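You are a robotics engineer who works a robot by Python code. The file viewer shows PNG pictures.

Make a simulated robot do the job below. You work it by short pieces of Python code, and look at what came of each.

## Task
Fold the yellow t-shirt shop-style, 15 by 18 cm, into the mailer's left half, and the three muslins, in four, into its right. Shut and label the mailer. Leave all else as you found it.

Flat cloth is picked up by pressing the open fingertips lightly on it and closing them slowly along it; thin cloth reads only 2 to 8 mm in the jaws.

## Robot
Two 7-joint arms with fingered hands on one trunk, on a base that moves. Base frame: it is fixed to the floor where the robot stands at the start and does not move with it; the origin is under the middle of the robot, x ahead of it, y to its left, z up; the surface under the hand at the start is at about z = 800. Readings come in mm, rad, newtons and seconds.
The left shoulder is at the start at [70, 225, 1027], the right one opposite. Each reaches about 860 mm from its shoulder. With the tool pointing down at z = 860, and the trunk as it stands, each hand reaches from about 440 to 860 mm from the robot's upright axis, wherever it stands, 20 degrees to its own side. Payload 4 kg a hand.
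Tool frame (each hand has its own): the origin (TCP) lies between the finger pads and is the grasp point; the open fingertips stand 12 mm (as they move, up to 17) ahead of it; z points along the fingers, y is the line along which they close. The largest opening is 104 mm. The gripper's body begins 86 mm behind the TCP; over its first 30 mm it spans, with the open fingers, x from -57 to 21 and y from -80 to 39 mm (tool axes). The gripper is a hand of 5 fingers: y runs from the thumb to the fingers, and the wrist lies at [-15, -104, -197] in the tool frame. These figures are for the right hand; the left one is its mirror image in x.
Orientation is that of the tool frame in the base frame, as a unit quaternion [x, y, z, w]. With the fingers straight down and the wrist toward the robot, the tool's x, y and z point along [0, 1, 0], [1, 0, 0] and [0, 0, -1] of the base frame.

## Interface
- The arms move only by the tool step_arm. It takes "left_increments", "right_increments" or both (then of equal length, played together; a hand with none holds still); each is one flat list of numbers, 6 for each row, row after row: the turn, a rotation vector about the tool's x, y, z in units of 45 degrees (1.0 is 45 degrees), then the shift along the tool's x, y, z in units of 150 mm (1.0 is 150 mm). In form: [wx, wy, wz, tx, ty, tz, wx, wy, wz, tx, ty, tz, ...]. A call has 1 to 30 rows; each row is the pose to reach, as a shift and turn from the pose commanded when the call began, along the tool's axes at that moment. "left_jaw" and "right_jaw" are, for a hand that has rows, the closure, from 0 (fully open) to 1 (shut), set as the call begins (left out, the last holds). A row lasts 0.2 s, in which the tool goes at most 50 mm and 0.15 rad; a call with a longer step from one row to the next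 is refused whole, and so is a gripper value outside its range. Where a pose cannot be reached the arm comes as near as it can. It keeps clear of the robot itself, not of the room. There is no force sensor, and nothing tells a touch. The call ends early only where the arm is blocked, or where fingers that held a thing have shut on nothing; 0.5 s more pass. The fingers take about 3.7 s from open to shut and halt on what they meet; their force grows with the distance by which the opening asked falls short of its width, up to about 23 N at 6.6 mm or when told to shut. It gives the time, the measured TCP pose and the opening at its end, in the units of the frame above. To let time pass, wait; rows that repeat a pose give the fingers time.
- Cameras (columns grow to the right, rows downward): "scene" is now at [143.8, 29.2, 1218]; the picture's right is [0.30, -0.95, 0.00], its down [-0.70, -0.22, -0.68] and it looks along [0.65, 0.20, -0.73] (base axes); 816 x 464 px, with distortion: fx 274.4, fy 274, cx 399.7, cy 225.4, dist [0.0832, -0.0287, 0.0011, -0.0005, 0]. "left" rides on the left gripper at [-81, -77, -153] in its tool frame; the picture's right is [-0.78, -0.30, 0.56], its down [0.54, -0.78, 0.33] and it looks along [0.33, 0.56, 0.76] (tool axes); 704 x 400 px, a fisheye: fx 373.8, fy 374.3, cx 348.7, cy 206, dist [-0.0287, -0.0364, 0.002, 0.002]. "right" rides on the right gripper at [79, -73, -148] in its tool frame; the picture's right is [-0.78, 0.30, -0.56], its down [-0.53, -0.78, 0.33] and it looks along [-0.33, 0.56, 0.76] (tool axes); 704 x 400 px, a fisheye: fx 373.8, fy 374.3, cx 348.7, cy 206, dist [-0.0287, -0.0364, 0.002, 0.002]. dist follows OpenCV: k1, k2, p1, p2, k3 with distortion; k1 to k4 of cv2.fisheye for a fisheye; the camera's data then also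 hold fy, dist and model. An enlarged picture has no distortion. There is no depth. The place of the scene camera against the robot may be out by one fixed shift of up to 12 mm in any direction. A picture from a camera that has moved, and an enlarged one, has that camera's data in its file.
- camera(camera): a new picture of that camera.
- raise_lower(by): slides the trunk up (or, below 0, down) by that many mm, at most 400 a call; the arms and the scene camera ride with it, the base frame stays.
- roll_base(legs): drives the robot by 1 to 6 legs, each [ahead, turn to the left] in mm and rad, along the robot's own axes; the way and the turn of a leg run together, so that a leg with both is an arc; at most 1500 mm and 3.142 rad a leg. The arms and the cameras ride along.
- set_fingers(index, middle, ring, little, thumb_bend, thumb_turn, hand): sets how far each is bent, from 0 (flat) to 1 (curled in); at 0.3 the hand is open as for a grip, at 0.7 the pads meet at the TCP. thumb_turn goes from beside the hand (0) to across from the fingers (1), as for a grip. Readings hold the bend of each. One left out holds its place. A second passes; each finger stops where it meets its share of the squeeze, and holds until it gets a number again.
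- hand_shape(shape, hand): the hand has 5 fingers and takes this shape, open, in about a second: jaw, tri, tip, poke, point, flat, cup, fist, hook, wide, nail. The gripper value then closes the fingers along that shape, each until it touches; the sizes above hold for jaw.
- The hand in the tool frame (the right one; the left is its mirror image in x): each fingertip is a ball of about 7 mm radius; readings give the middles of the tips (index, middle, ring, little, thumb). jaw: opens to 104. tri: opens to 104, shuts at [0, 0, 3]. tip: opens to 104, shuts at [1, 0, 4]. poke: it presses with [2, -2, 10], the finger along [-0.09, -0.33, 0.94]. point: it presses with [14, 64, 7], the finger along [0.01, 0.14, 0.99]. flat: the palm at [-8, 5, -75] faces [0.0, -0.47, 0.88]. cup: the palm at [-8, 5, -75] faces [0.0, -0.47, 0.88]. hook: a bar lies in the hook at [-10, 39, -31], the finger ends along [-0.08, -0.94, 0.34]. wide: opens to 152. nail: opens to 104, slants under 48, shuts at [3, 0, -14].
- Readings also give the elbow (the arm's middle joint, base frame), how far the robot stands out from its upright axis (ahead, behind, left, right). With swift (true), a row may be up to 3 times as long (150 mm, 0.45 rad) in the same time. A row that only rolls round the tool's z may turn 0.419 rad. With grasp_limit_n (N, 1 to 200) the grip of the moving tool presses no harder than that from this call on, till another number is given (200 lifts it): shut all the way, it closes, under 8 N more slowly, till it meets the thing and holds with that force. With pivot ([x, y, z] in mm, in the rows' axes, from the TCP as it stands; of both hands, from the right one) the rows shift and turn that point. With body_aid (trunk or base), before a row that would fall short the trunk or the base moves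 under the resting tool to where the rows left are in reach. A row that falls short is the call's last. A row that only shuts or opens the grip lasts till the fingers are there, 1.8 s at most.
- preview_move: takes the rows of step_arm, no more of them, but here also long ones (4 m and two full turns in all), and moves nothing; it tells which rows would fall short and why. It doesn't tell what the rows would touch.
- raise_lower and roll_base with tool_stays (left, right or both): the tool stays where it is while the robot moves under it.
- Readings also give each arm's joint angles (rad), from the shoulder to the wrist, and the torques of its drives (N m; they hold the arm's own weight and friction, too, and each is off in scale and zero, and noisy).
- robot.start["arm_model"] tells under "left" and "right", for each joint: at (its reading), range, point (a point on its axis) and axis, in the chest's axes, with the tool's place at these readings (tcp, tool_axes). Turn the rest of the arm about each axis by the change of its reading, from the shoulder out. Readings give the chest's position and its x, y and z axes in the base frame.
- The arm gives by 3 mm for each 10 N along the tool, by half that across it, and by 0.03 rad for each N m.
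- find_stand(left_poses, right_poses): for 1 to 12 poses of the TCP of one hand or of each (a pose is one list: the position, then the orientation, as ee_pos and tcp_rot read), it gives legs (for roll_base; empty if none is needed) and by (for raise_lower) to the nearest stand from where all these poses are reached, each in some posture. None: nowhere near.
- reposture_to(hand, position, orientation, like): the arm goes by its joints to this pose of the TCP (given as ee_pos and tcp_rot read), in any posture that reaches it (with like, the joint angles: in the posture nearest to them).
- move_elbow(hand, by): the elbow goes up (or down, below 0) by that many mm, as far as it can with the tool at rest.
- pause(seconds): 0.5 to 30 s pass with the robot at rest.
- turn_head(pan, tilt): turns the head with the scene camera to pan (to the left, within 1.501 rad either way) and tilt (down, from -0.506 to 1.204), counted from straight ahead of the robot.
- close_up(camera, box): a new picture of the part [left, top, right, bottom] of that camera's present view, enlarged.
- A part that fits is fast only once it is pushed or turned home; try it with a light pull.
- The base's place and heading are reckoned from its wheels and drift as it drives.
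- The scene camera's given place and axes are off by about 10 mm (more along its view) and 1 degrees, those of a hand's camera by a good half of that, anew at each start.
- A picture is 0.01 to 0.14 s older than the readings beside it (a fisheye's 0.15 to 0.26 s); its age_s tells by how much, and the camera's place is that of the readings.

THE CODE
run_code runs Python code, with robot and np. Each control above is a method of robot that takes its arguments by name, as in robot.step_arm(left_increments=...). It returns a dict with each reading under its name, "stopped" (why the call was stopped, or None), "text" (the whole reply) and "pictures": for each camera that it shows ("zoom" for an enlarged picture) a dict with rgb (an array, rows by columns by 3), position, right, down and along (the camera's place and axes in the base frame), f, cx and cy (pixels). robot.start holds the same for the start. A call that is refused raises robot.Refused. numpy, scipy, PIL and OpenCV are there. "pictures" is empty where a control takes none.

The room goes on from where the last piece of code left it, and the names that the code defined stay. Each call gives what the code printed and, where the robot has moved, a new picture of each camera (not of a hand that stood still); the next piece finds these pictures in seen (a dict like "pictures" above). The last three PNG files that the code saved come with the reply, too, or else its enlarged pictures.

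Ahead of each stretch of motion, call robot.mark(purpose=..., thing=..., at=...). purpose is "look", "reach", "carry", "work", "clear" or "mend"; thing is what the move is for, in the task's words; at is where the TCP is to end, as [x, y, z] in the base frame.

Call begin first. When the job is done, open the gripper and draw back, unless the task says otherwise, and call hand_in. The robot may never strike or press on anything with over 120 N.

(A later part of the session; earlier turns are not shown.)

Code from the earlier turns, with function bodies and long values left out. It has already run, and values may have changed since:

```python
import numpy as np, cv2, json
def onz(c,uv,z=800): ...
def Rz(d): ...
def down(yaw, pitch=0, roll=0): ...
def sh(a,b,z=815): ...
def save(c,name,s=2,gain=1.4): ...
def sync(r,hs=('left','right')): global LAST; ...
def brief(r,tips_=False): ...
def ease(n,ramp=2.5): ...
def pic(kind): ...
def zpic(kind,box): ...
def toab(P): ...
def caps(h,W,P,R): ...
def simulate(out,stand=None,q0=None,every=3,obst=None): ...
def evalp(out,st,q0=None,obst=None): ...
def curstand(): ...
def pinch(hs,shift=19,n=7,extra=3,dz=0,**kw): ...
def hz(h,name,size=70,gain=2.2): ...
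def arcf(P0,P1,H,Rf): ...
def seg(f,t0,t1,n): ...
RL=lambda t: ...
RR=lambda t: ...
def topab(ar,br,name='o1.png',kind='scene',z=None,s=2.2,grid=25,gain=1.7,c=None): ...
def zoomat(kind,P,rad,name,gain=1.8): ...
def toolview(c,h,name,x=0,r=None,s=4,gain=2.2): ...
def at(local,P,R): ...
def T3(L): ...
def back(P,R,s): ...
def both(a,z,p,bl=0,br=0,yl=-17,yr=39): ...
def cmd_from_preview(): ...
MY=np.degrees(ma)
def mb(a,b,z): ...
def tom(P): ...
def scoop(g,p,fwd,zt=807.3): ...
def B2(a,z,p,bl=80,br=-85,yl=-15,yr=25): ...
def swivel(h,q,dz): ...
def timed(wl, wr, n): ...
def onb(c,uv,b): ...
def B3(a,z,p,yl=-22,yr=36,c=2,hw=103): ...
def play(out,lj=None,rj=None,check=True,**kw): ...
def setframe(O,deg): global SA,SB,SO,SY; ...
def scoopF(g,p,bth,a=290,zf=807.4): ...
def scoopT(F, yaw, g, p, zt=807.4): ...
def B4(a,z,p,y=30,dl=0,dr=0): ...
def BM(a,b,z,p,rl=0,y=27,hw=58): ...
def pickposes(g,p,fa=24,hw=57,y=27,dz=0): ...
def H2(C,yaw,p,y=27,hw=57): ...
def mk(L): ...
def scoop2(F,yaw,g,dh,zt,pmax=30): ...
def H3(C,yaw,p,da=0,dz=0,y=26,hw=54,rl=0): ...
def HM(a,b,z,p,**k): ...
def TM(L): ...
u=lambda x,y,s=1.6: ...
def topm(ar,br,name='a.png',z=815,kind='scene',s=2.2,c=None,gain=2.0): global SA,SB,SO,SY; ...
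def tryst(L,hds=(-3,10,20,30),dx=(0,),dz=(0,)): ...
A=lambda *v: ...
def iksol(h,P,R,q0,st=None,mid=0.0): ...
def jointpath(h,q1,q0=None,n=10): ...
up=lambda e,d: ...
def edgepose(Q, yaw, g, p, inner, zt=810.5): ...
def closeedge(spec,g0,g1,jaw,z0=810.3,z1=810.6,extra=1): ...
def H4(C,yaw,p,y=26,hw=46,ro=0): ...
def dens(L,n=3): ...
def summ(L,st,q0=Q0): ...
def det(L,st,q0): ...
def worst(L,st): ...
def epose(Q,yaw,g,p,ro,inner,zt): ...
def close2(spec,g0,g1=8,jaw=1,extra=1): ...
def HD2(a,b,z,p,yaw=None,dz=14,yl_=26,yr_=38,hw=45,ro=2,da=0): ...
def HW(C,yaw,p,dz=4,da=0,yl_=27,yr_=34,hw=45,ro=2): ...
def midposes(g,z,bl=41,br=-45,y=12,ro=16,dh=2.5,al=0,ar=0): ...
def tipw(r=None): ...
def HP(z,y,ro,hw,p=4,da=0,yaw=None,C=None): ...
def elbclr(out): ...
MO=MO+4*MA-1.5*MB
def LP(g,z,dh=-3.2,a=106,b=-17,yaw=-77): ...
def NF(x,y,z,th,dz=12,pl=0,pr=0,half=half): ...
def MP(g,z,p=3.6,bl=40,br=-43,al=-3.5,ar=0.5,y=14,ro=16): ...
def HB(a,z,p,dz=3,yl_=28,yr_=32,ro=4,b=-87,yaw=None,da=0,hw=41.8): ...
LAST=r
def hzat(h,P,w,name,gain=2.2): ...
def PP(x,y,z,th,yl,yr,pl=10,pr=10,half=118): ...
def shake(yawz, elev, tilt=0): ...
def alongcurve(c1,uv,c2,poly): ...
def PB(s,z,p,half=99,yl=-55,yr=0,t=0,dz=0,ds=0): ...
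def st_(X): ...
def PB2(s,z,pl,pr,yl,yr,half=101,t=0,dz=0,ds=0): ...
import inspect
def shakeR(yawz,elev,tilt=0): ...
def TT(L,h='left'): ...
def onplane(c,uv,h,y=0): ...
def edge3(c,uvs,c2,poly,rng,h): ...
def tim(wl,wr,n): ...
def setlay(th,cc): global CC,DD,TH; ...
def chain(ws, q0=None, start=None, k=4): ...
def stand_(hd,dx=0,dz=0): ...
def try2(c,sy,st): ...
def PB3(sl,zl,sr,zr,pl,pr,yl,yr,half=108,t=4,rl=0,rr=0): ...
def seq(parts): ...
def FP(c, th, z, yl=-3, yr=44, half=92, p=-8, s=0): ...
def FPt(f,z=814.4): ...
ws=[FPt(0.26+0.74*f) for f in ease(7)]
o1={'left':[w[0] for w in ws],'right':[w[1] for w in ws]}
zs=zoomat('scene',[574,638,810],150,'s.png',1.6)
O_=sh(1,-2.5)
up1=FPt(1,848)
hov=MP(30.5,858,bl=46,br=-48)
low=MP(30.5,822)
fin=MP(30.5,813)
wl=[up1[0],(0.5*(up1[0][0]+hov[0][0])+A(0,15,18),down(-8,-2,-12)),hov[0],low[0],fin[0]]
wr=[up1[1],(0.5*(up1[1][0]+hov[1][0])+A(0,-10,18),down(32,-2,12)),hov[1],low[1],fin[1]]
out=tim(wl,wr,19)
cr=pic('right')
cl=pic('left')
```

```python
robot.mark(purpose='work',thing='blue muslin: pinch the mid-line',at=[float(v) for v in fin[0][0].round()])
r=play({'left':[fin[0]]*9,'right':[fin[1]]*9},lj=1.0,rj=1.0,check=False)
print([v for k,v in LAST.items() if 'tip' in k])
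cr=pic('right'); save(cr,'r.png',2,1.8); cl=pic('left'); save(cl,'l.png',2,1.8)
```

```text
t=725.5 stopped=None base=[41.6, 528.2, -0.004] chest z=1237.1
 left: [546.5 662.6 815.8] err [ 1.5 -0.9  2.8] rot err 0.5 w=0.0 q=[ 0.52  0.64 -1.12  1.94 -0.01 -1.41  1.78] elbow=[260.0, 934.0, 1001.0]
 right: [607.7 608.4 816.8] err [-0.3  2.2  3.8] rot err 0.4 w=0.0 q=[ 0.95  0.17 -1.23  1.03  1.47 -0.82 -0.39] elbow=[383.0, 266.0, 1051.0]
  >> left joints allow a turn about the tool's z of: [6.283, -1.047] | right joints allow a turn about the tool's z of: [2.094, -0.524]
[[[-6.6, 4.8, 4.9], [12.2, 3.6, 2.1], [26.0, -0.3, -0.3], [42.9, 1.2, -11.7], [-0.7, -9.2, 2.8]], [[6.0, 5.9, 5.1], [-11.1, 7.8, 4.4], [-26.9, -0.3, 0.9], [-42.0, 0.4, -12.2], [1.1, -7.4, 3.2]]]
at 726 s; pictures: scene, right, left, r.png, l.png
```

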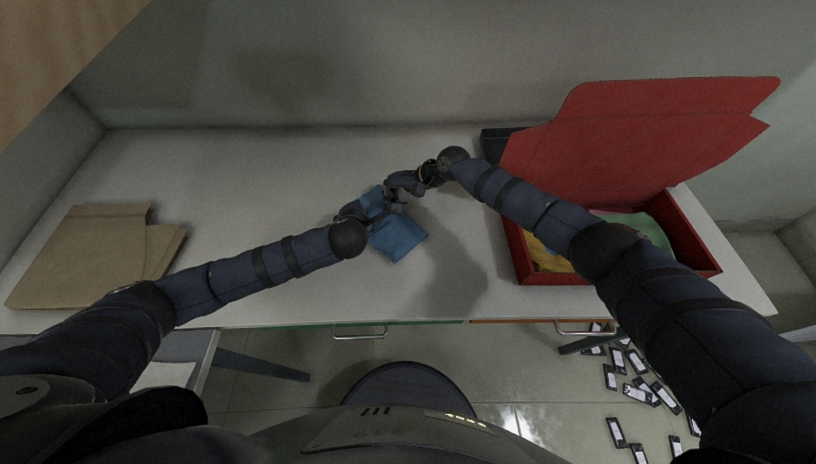

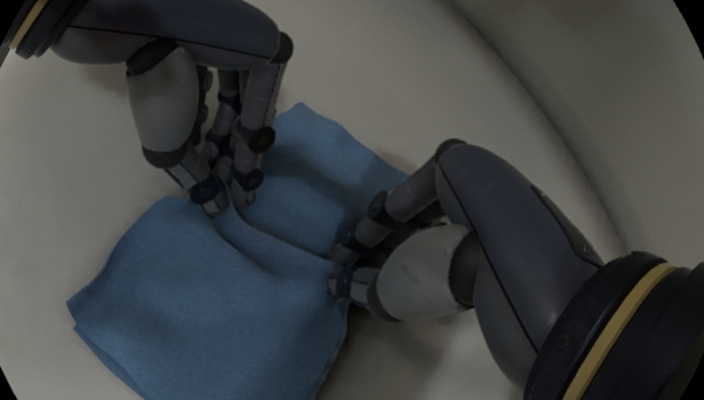

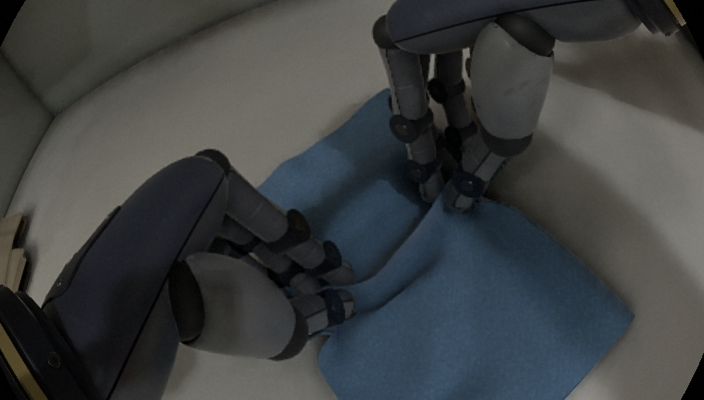

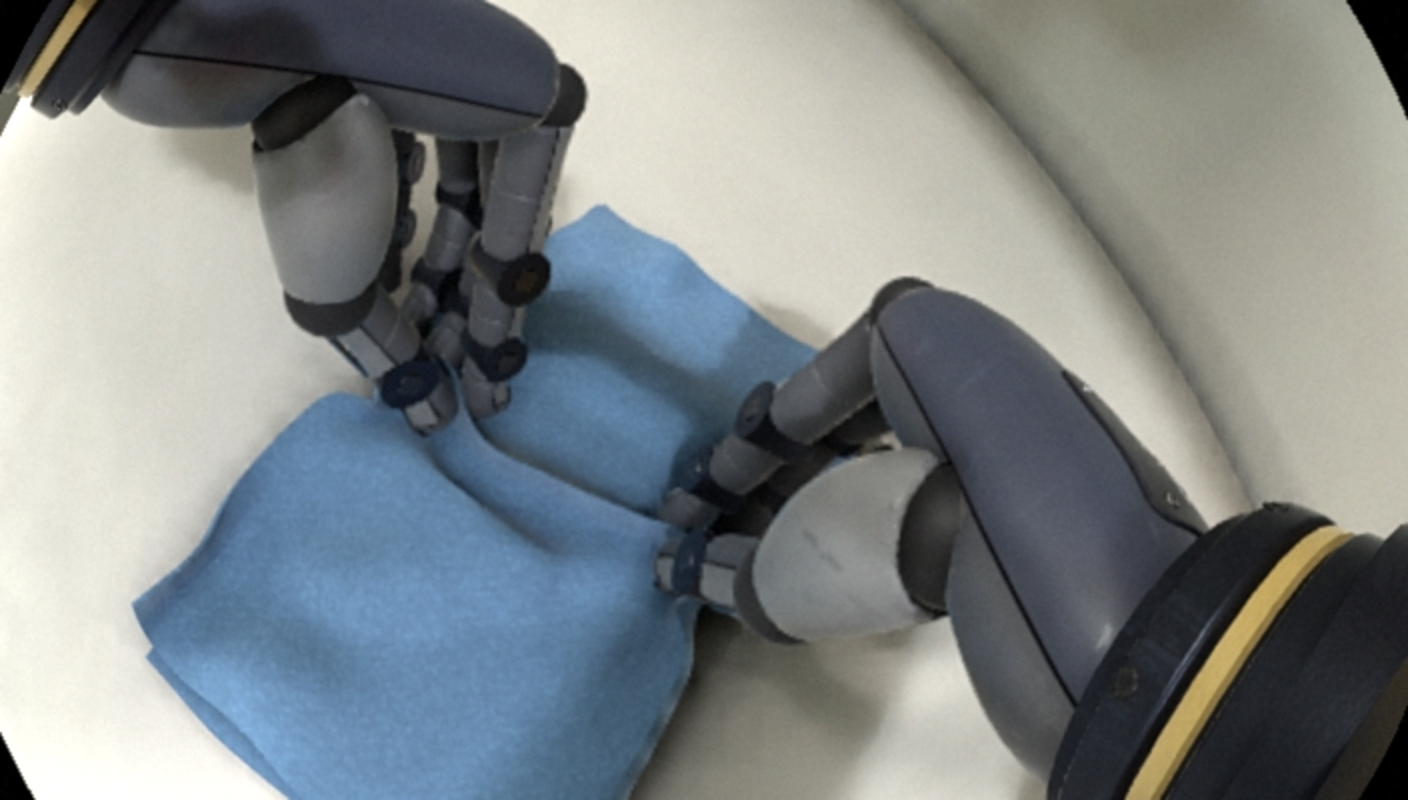

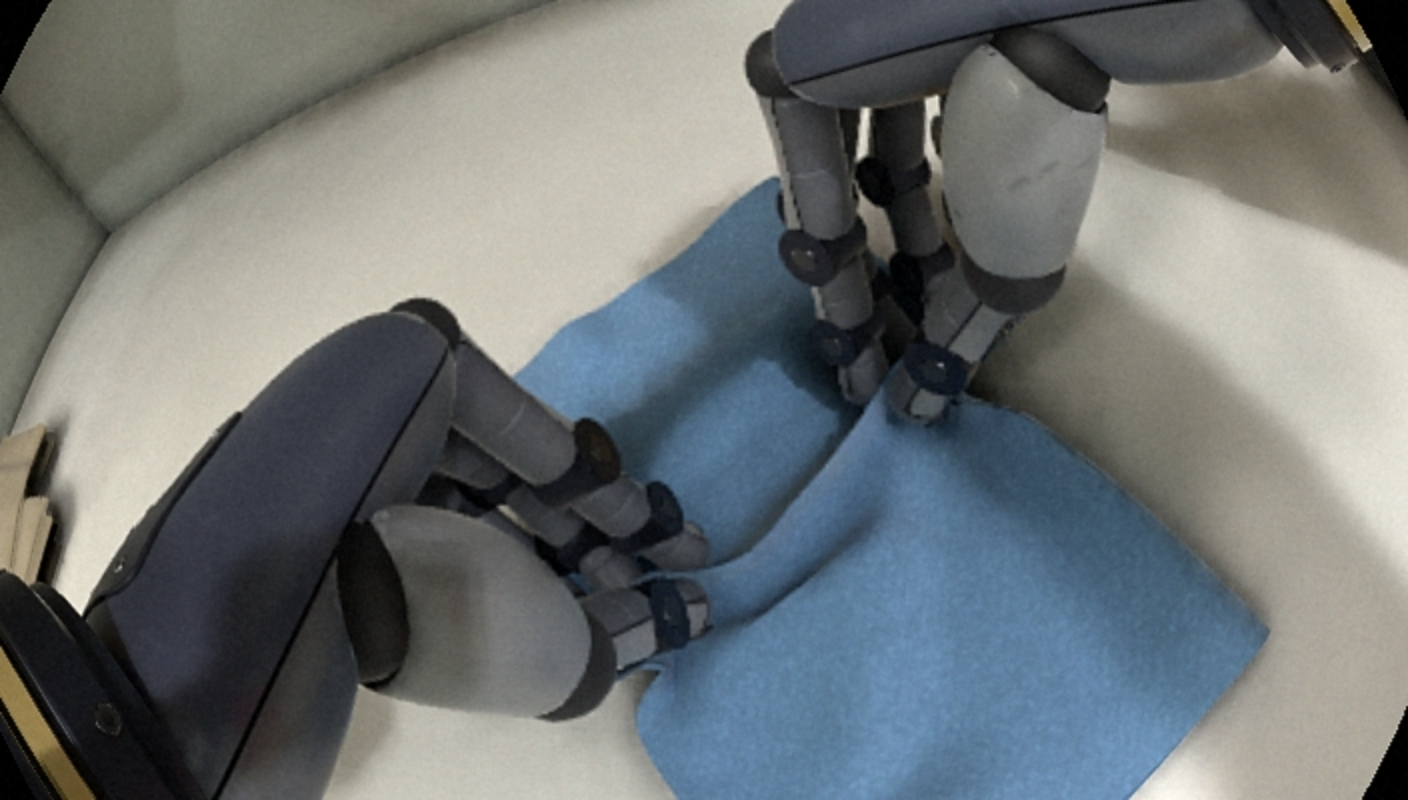

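```python
C0=0.5*(fin[0][0]+fin[1][0]); hw0=np.linalg.norm((fin[0][0]-fin[1][0])[:2])/2; print(C0,hw0)
ws=[HP(850,16,14,41.8),HP(915,21,9,42,p=8),HP(975,25,5,42,p=14,yaw=38)]
out=tim([w[0] for w in ws],[w[1] for w in ws],10); print(evalp(out,curstand())[:2])
robot.mark(purpose='work',thing='blue muslin: lift it by the mid-line, folding it in four',at=[float(v) for v in ws[-1][0][0].round()])
r=play(out)
print([v for k,v in LAST.items() if 'tip' in k])
cr=pic('right'); save(cr,'r.png',2,1.8); cl=pic('left'); save(cl,'l.png',2,1.8); zs=zoomat('scene',[C0[0],C0[1],900],110,'s.png',1.6)
```

```text
[576.496 634.839 813.   ] 42.56240191495452
({'left': [0, (0.27, 4), (104, 'upper-cab')], 'right': [0, (0.57, 2), (46, 'fore-lid')]}, (-1, 'cam-cam'))
t=727.9 stopped=None base=[41.6, 528.2, -0.004] chest z=1235.8
 left: [551.6 667.2 975.1] err [ 1.  -0.7  0.1] rot err 0.2 w=0.0 q=[ 0.81  0.71 -1.09  2.25  0.19 -1.67  1.4 ] elbow=[312.0, 953.0, 1062.0]
 right: [601.8 603.2 974.7] err [-0.6  1.5 -0.3] rot err 0.2 w=0.0 q=[ 1.12  0.38 -1.23  1.55  1.28 -0.82 -0.07] elbow=[396.0, 196.0, 1104.0]
  >> left joints allow a turn about the tool's z of: [4.538, -0.349] | right joints allow a turn about the tool's z of: [3.316, -1.745]
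[[[-6.3, 5.7, 4.8], [11.6, 1.8, 3.1], [26.0, -0.3, -0.3], [42.9, 1.2, -11.7], [-0.7, -7.1, 3.3]], [[5.0, 7.7, 4.7], [-11.3, 7.4, 4.0], [-26.9, -0.3, 0.9], [-42.0, 0.4, -12.2], [1.0, -5.5, 3.9]]]
at 729 s; pictures: scene, right, left, r.png, l.png, s.png
```

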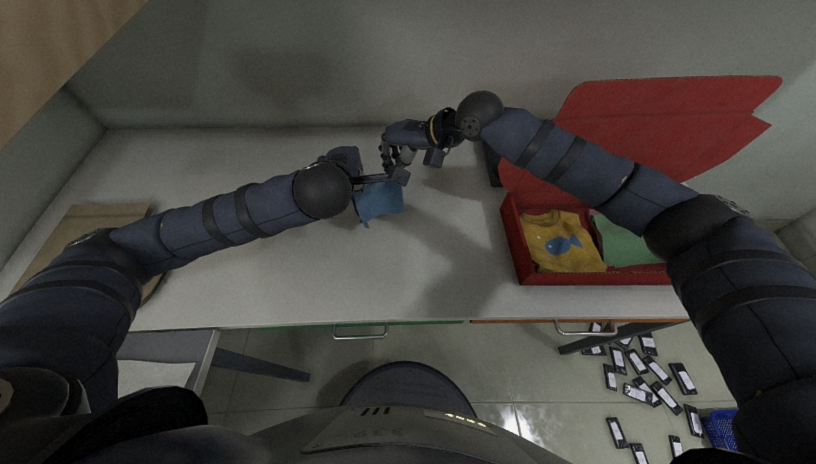

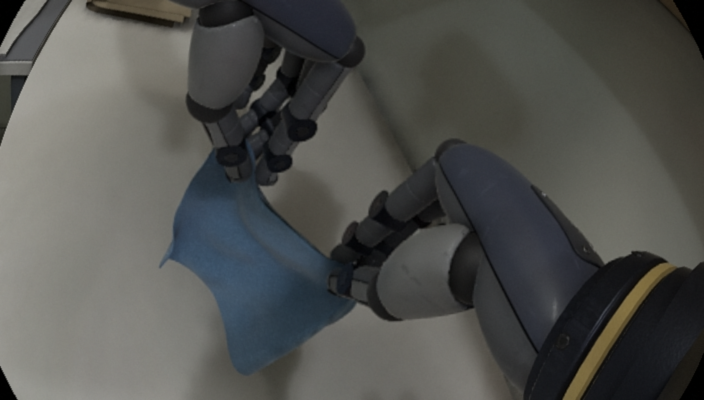

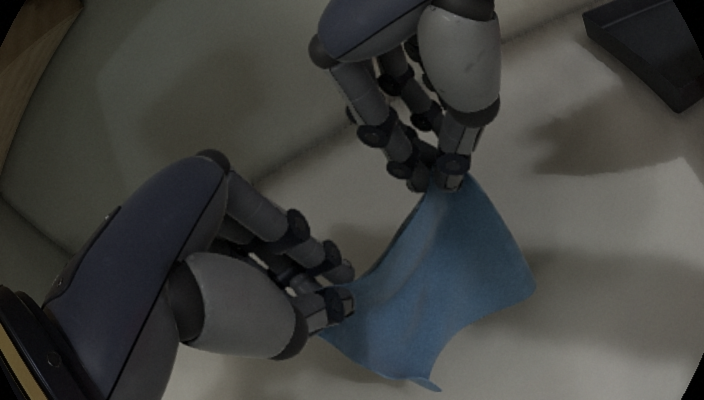

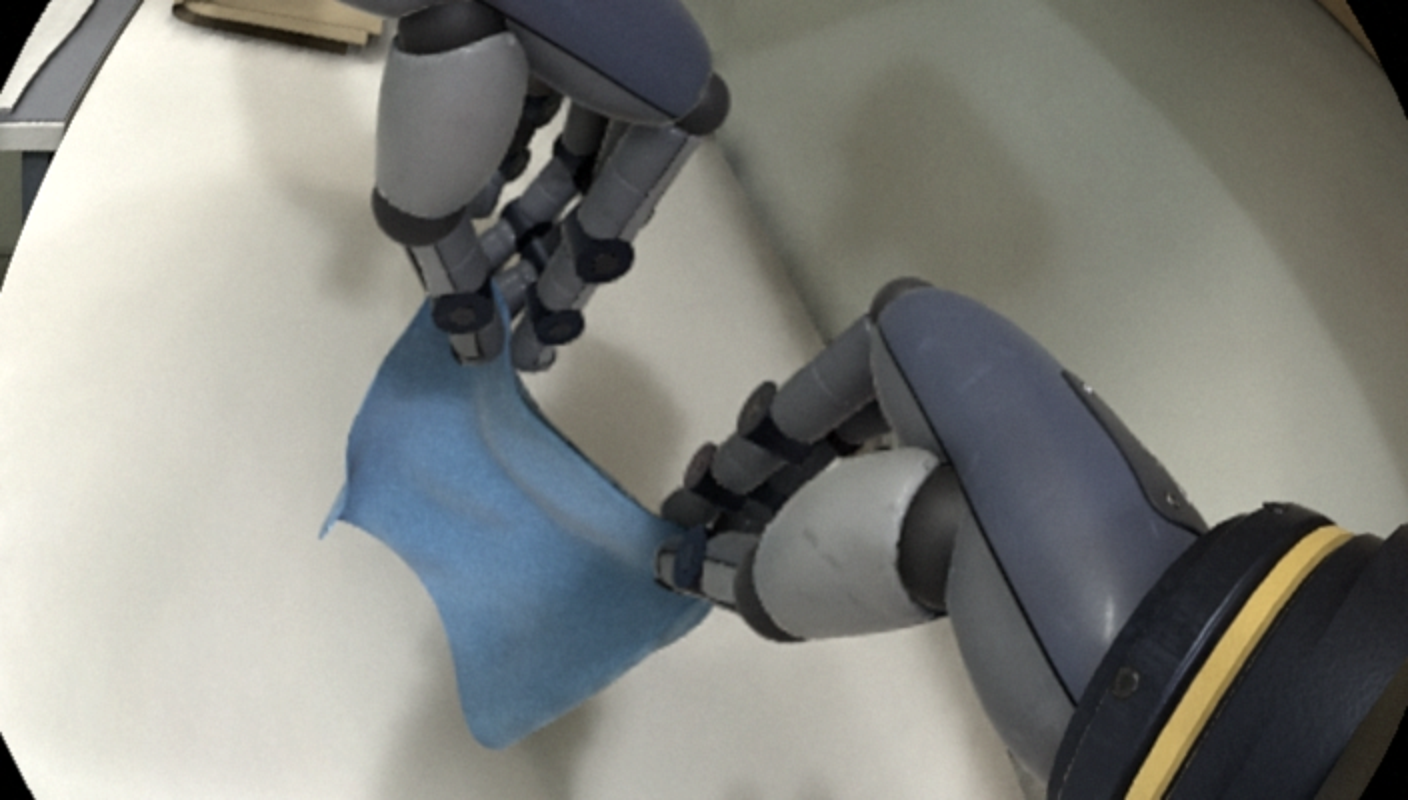

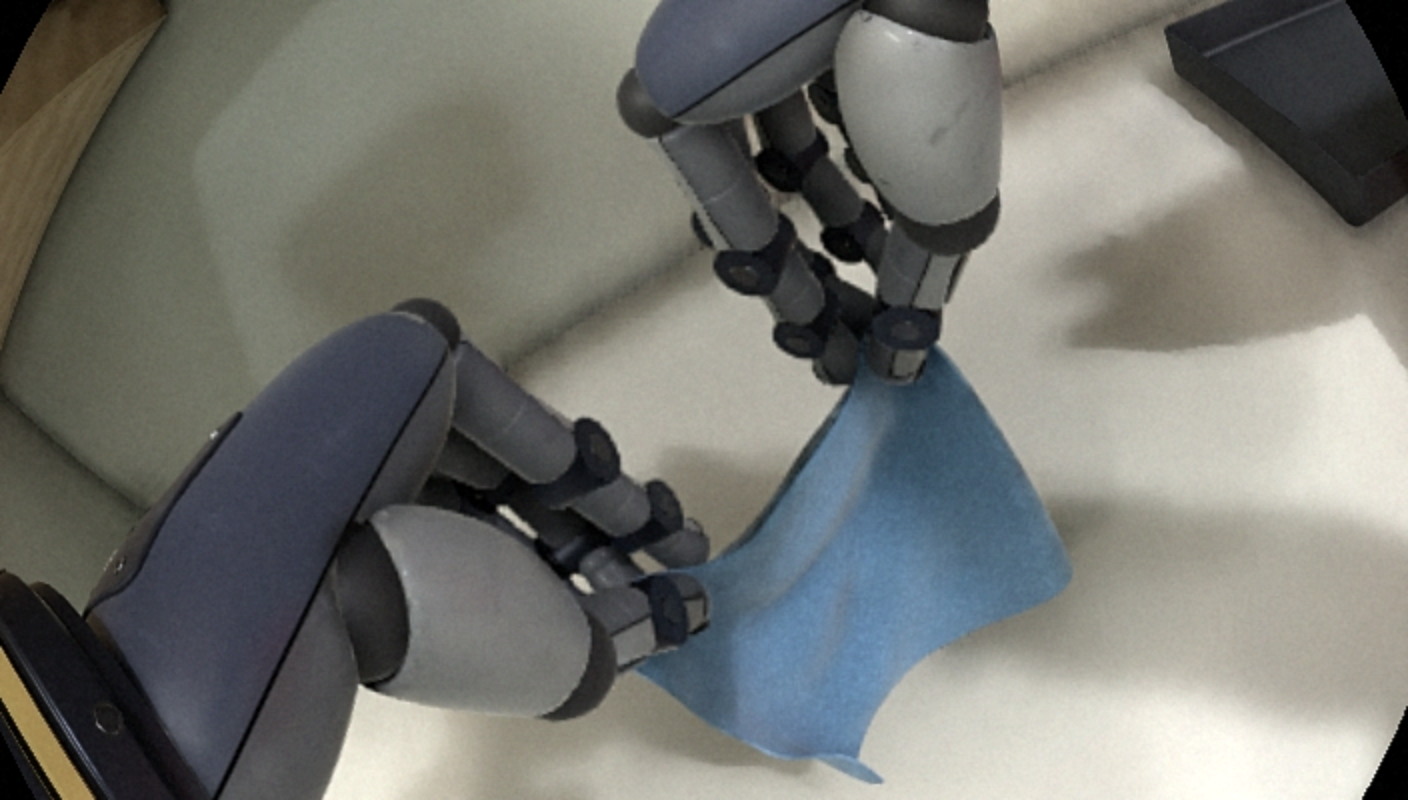

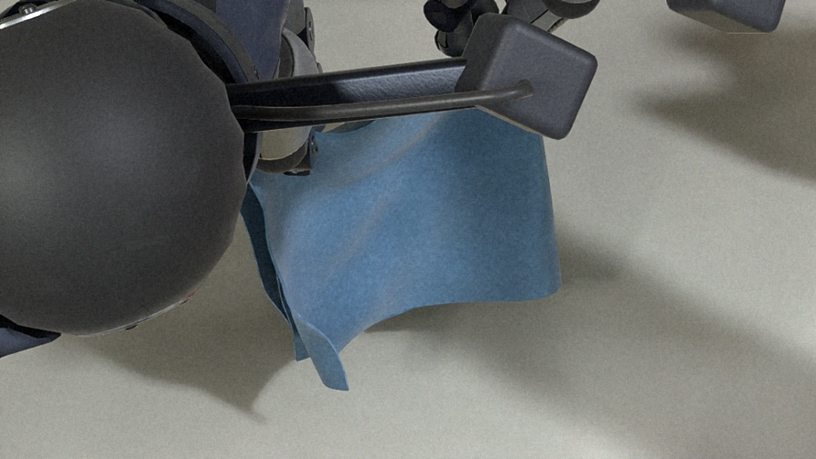

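```python
w1_=HW([560,560,1010],16,23,hw=42,yl_=27,yr_=30,ro=4); w2_=HW([550,465,1030],-7,30,hw=42)
out=tim([w1_[0],w2_[0]],[w1_[1],w2_[1]],12); e=evalp(out,curstand()); print(len(out['left']),e[:2])
# clearance along the drive, arms riding along
st=curstand(); b0=np.array(LAST['robot x, y, heading'][:2])
def ride(poses,q,legs,steps=8):
    x,y,hd=LAST['robot x, y, heading']; p=np.array([x,y]); p0=p.copy(); h0=hd; res=[]
    for d,a in legs:
        for i in range(steps):
            hd+=a/steps/2; p=p+d/steps*np.array([np.cos(hd),np.sin(hd)]); hd+=a/steps/2
            Rr=Rz(np.degrees(hd-h0)); f=lambda X:A(*p,0)+Rr@(X-A(*p0,0))
            s=curstand(); c=f(A(s[0],s[1],0)); o={h:[(f(P),Rr@R)] for h,(P,R) in poses.items()}
            e=evalp(o,(c[0],c[1],s[2]+np.degrees(hd-h0),s[3]),q0=q); res.append((round(np.degrees(hd)),[v[2] for v in e[0].values()]))
    return res,o
res,o=ride({'left':w2_[0],'right':w2_[1]},e[2],[[0,-0.906],[90,0.36]]); print(res); print([tom(v[0][0]).round() for v in o.values()])
```

```text
12 ({'left': [0, (0.21, 4), (79, 'upper-cab')], 'right': [0, (0.18, 4), (69, 'fing-lid')]}, (7, 'cam-cam'))
[(-7, [(71, 'upper-cab'), (75, 'fing-lid')]), (-13, [(68, 'fing-lid'), (107, 'fing-lid')]), (-20, [(81, 'palm-lid'), (141, 'fing-lid')]), (-26, [(104, 'palm-lid'), (144, 'fing-lid')]), (-33, [(135, 'palm-lid'), (146, 'fing-lid')]), (-39, [(148, 'fing-lid'), (160, 'fing-lid')]), (-46, [(152, 'fing-lid'), (187, 'fing-lid')]), (-52, [(130, 'fore-lid'), (223, 'fing-lid')]), (-50, [(131, 'fore-lid'), (204, 'fing-lid')]), (-47, [(132, 'fore-lid'), (186, 'fing-lid')]), (-44, [(132, 'fore-lid'), (170, 'fing-lid')]), (-42, [(131, 'fore-lid'), (158, 'fing-lid')]), (-39, [(129, 'fore-lid'), (149, 'fing-lid')]), (-37, [(114, 'palm-lid'), (144, 'fing-lid')]), (-34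, [(91, 'palm-lid'), (144, 'fing-lid')]), (-32, [(68, 'palm-lid'), (148, 'fing-lid')])]
[array([98., 64.]), array([39.,  4.])]
at 729 s; pictures: none, as the robot has not moved
```

```python
robot.mark(purpose='carry',thing='blue muslin: to the right half of the mailer',at=[float(v) for v in mb(-28,-87,945).round()])
r=play(out)
r=robot.roll_base(legs=[[0,-0.906],[90,0.36]]); sync(r); brief(r)
cs=pic('scene'); save(cs,'s.png',2,1.5)
```

```text
t=732.3 stopped=None base=[41.6, 528.2, -0.004] chest z=1236.5
 left: [ 554.9  506.9 1031.5] err [-0.2  0.2 -0.5] rot err 0.2 w=0.0 q=[ 0.96  0.61 -1.22  2.18  0.25 -1.02  0.99] elbow=[349.0, 927.0, 1081.0]
 right: [ 545.1  424.4 1027.6] err [ 0.2  1.1 -0.4] rot err 0.1 w=0.0 q=[ 0.66  0.92 -0.9   2.33  0.33 -0.92  0.88] elbow=[250.0, 49.0, 1077.0]
  >> left joints allow a turn about the tool's z of: [0.873, -1.222] | right joints allow a turn about the tool's z of: [1.222, -5.061]
t=737.1 stopped=None base=[110.6, 468.9, -0.552] chest z=1236.5
 left: [ 533.2  183.2 1032.3] err [0. 0. 0.] rot err 0.0 w=0.0 q=[ 0.96  0.61 -1.22  2.18  0.25 -1.02  0.99] elbow=[577.0, 650.0, 1081.0]
 right: [ 482.   117.9 1027.8] err [0. 0. 0.] rot err 0.0 w=0.0 q=[ 0.66  0.92 -0.9   2.33  0.33 -0.92  0.88] elbow=[34.0, -48.0, 1077.0]
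at 738 s; pictures: scene, right, left, s.png
```

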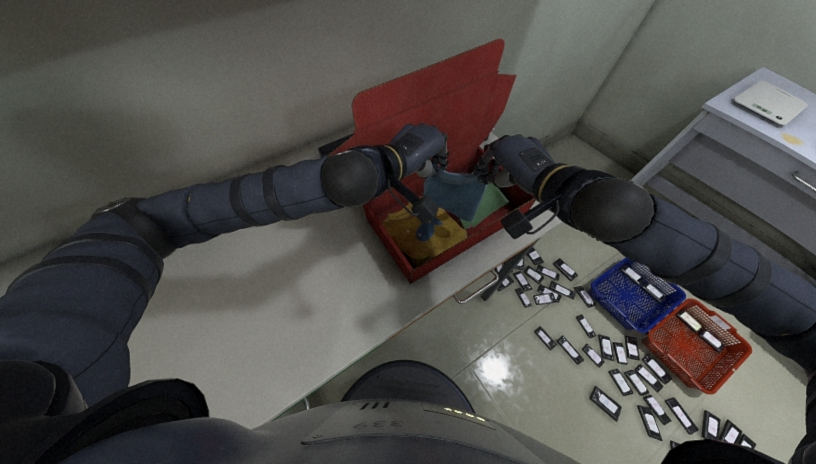

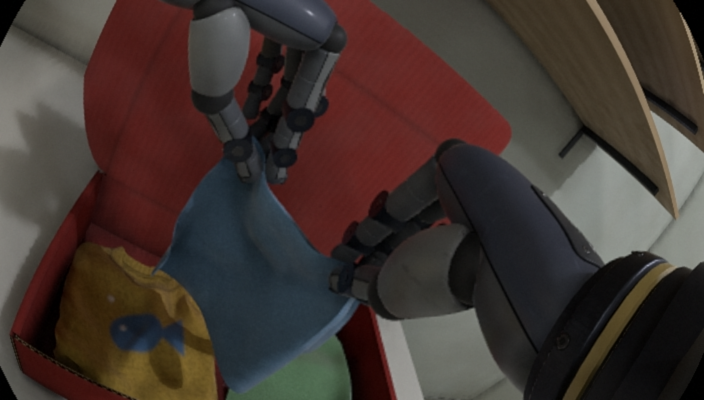

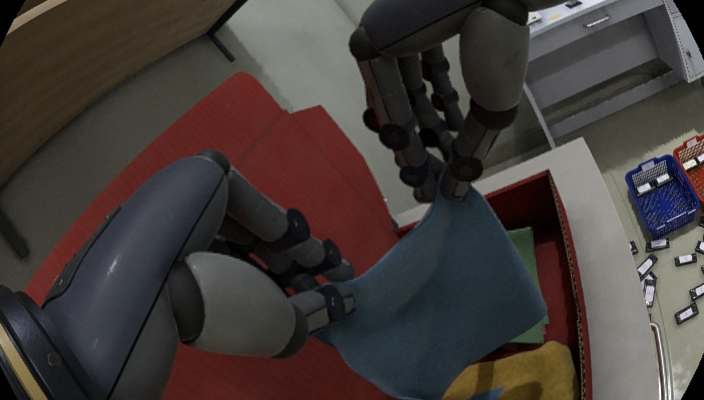

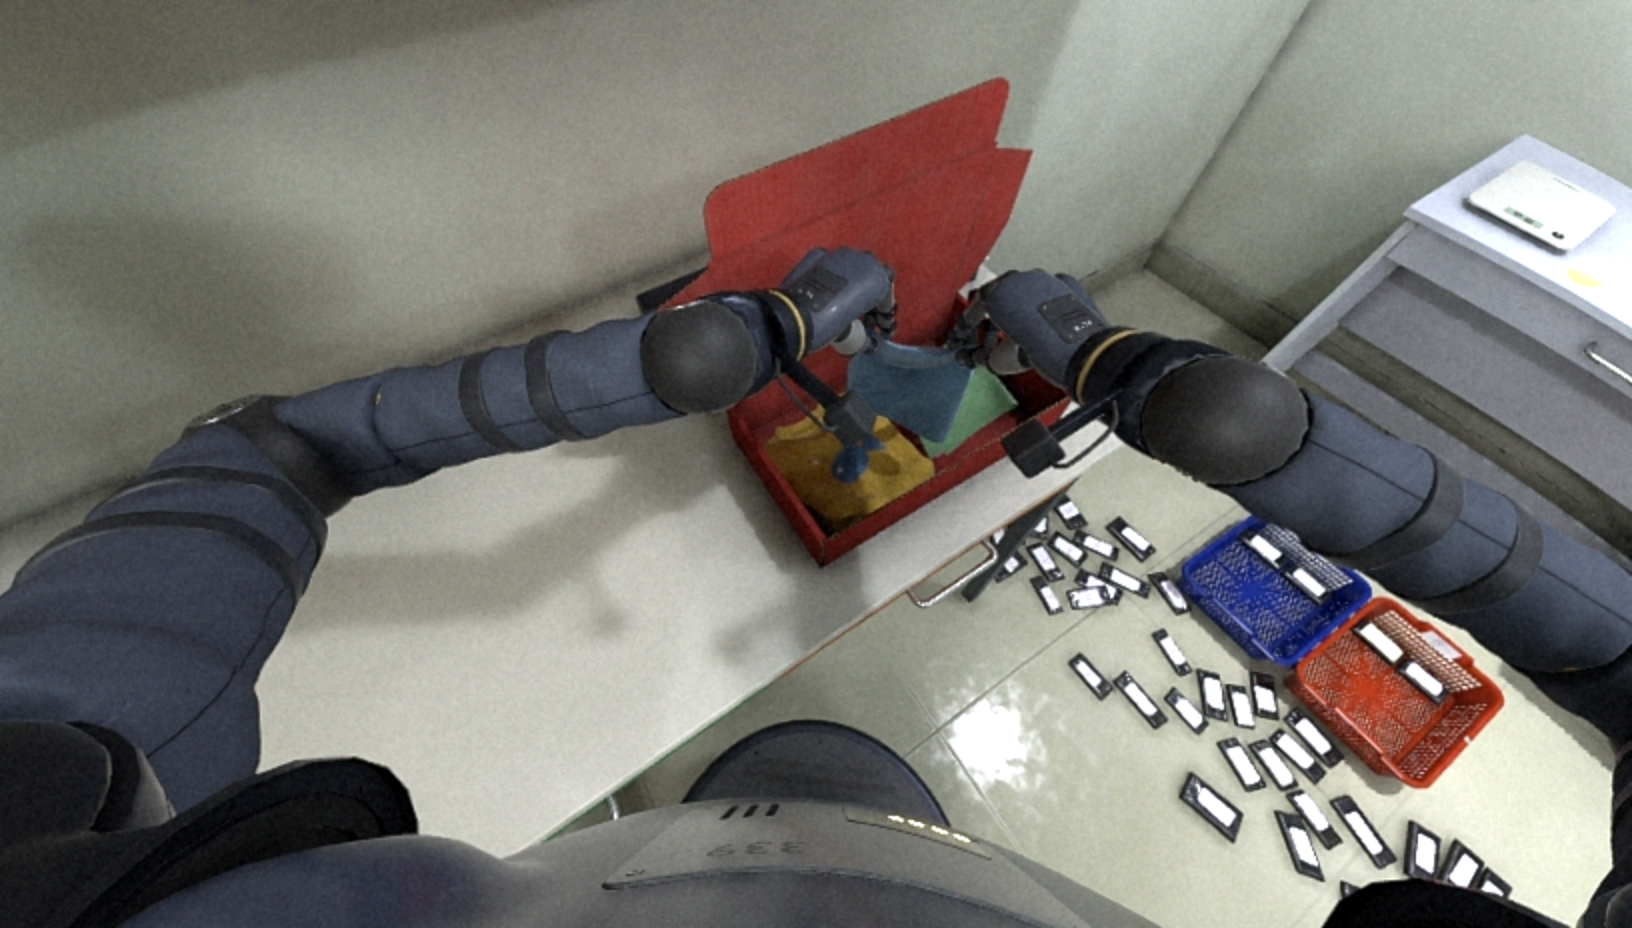

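```python
c=topm((-40,250),(-220,220),'s.png',z=872,s=2.2)
c2=topm((-40,250),(-220,220),'l.png',z=872,kind='left',s=2.2)
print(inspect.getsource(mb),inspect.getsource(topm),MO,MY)
```

```text
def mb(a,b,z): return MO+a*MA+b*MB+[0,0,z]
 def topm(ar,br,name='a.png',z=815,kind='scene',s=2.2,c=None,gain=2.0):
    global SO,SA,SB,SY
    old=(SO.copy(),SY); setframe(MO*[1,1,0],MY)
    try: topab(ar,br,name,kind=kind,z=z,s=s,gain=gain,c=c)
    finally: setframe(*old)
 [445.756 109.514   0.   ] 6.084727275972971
at 738 s; pictures: s.png, l.png
```

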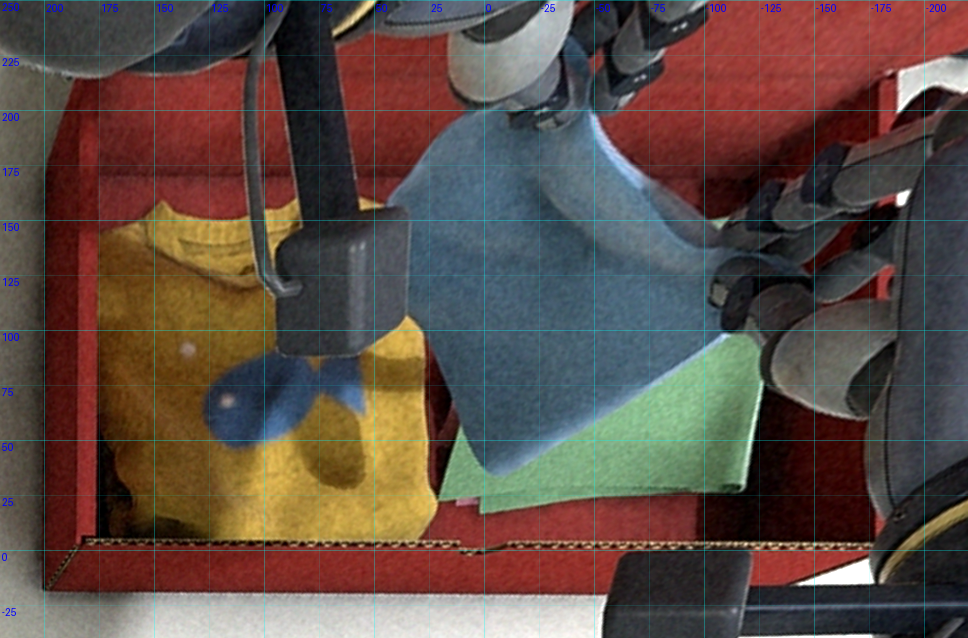

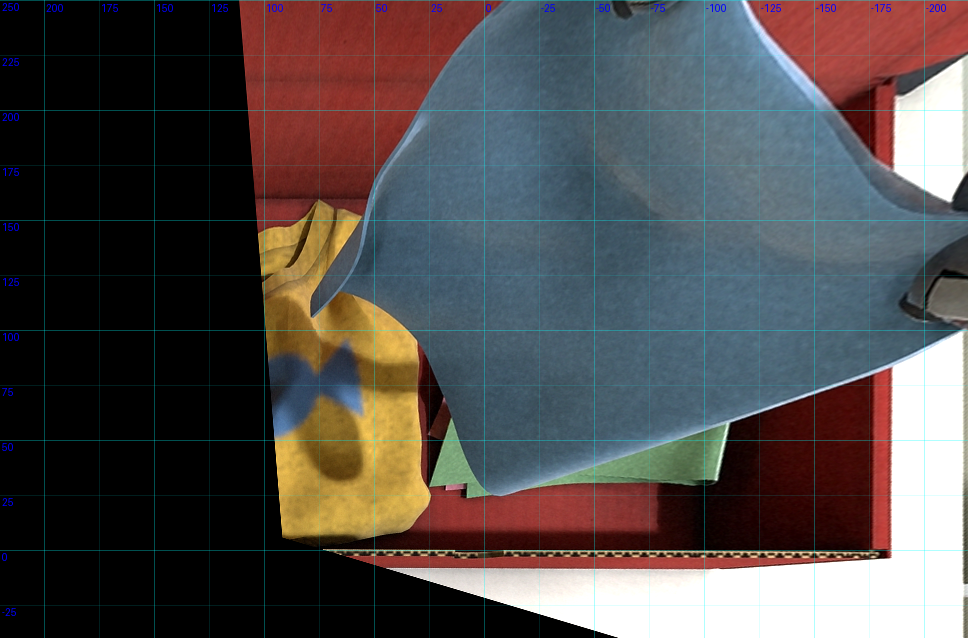

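```python
ws=[HB(10,1020,30,b=-20,yaw=-19),HB(-24,992,28,b=-70,yaw=-3),HB(-28,945,23,b=-90)]
out=tim([w[0] for w in ws],[w[1] for w in ws],11); e=evalp(out,curstand()); print(len(out['left']),e[:2])
r=play(out)
zs=zoomat('scene',mb(20,-85,880),130,'s.png',1.8); cl=pic('left'); save(cl,'l.png',2,2.0); cr=pic('right'); save(cr,'r.png',2,2.0)
```

```text
11 ({'left': [0, (0.13, 2), (64, 'fing-lid')], 'right': [0, (0.19, 4), (60, 'fing-lid')]}, (43, 'cam-cam'))
t=741.0 stopped=None base=[110.6, 468.9, -0.552] chest z=1236.4
 left: [423.9  57.9 946.5] err [ 0.2 -0.8  0. ] rot err 0.5 w=0.0 q=[ 0.91 -0.25 -1.49  1.5  -0.17 -1.81  1.59] elbow=[447.0, 407.0, 1045.0]
 right: [431.5 -23.9 943. ] err [ 0.3  0.7 -0.5] rot err 0.3 w=0.0 q=[ 0.85  1.08 -1.03  1.5   2.28 -0.94 -1.27] elbow=[16.0, -70.0, 1131.0]
  >> left joints allow a turn about the tool's z of: [3.142, 0.0] | right joints allow a turn about the tool's z of: [0.524, -2.094]
at 742 s; pictures: scene, right, left, s.png, l.png, r.png
```

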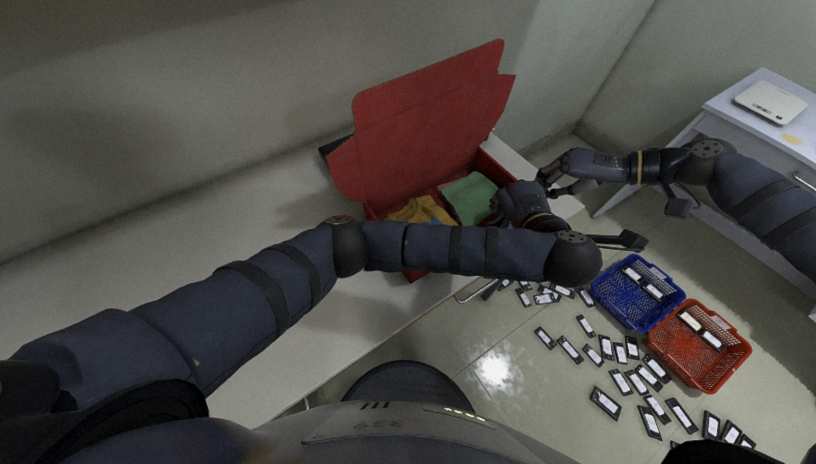

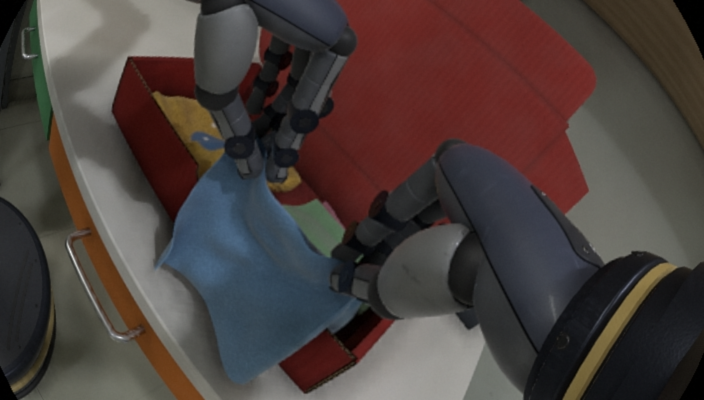

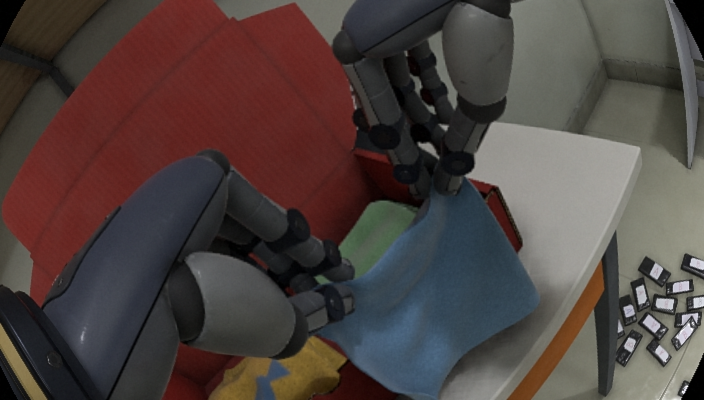

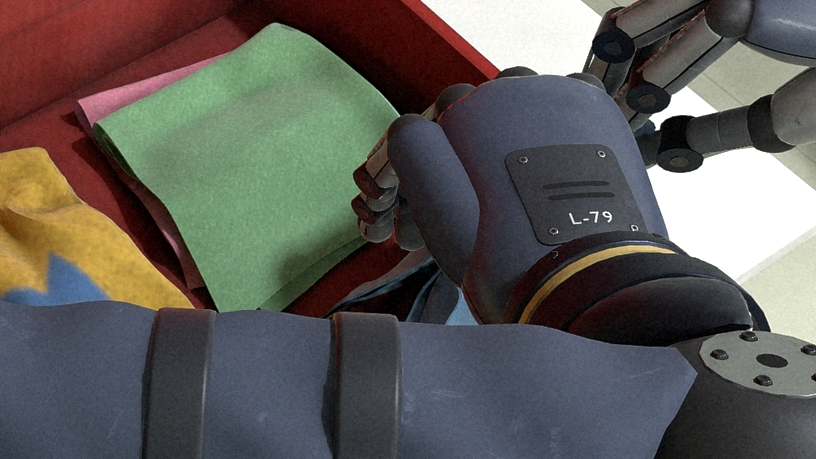

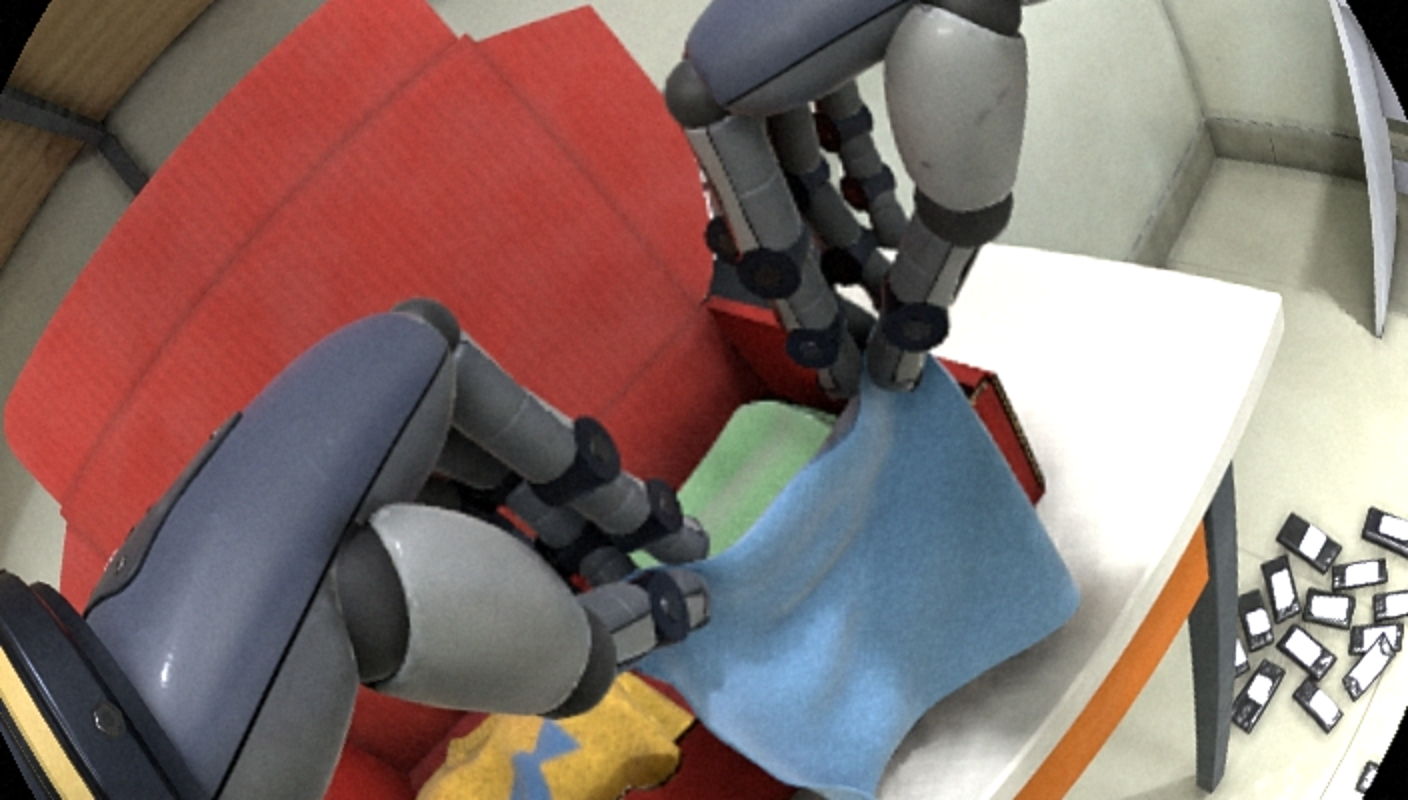

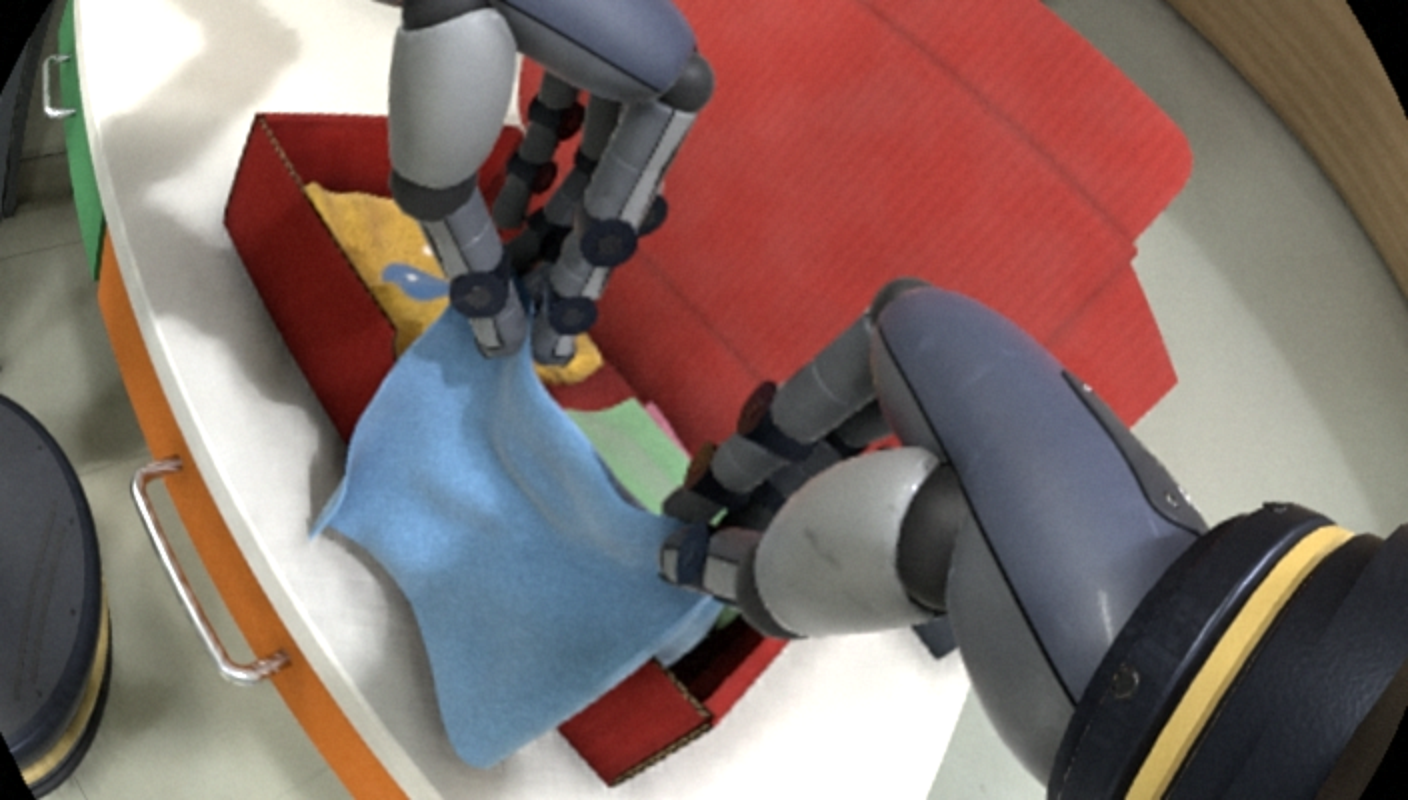

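```python
z1=zpic('right',[290,250,420,380]); save(z1,'r.png',1,2.6)
z2=zoomat('scene',mb(0,-45,885),45,'s.png',2.6)
z3=zpic('left',[280,180,450,400]); save(z3,'l.png',1,2.6)
```

```text
at 742 s; pictures: r.png, s.png, l.png
```

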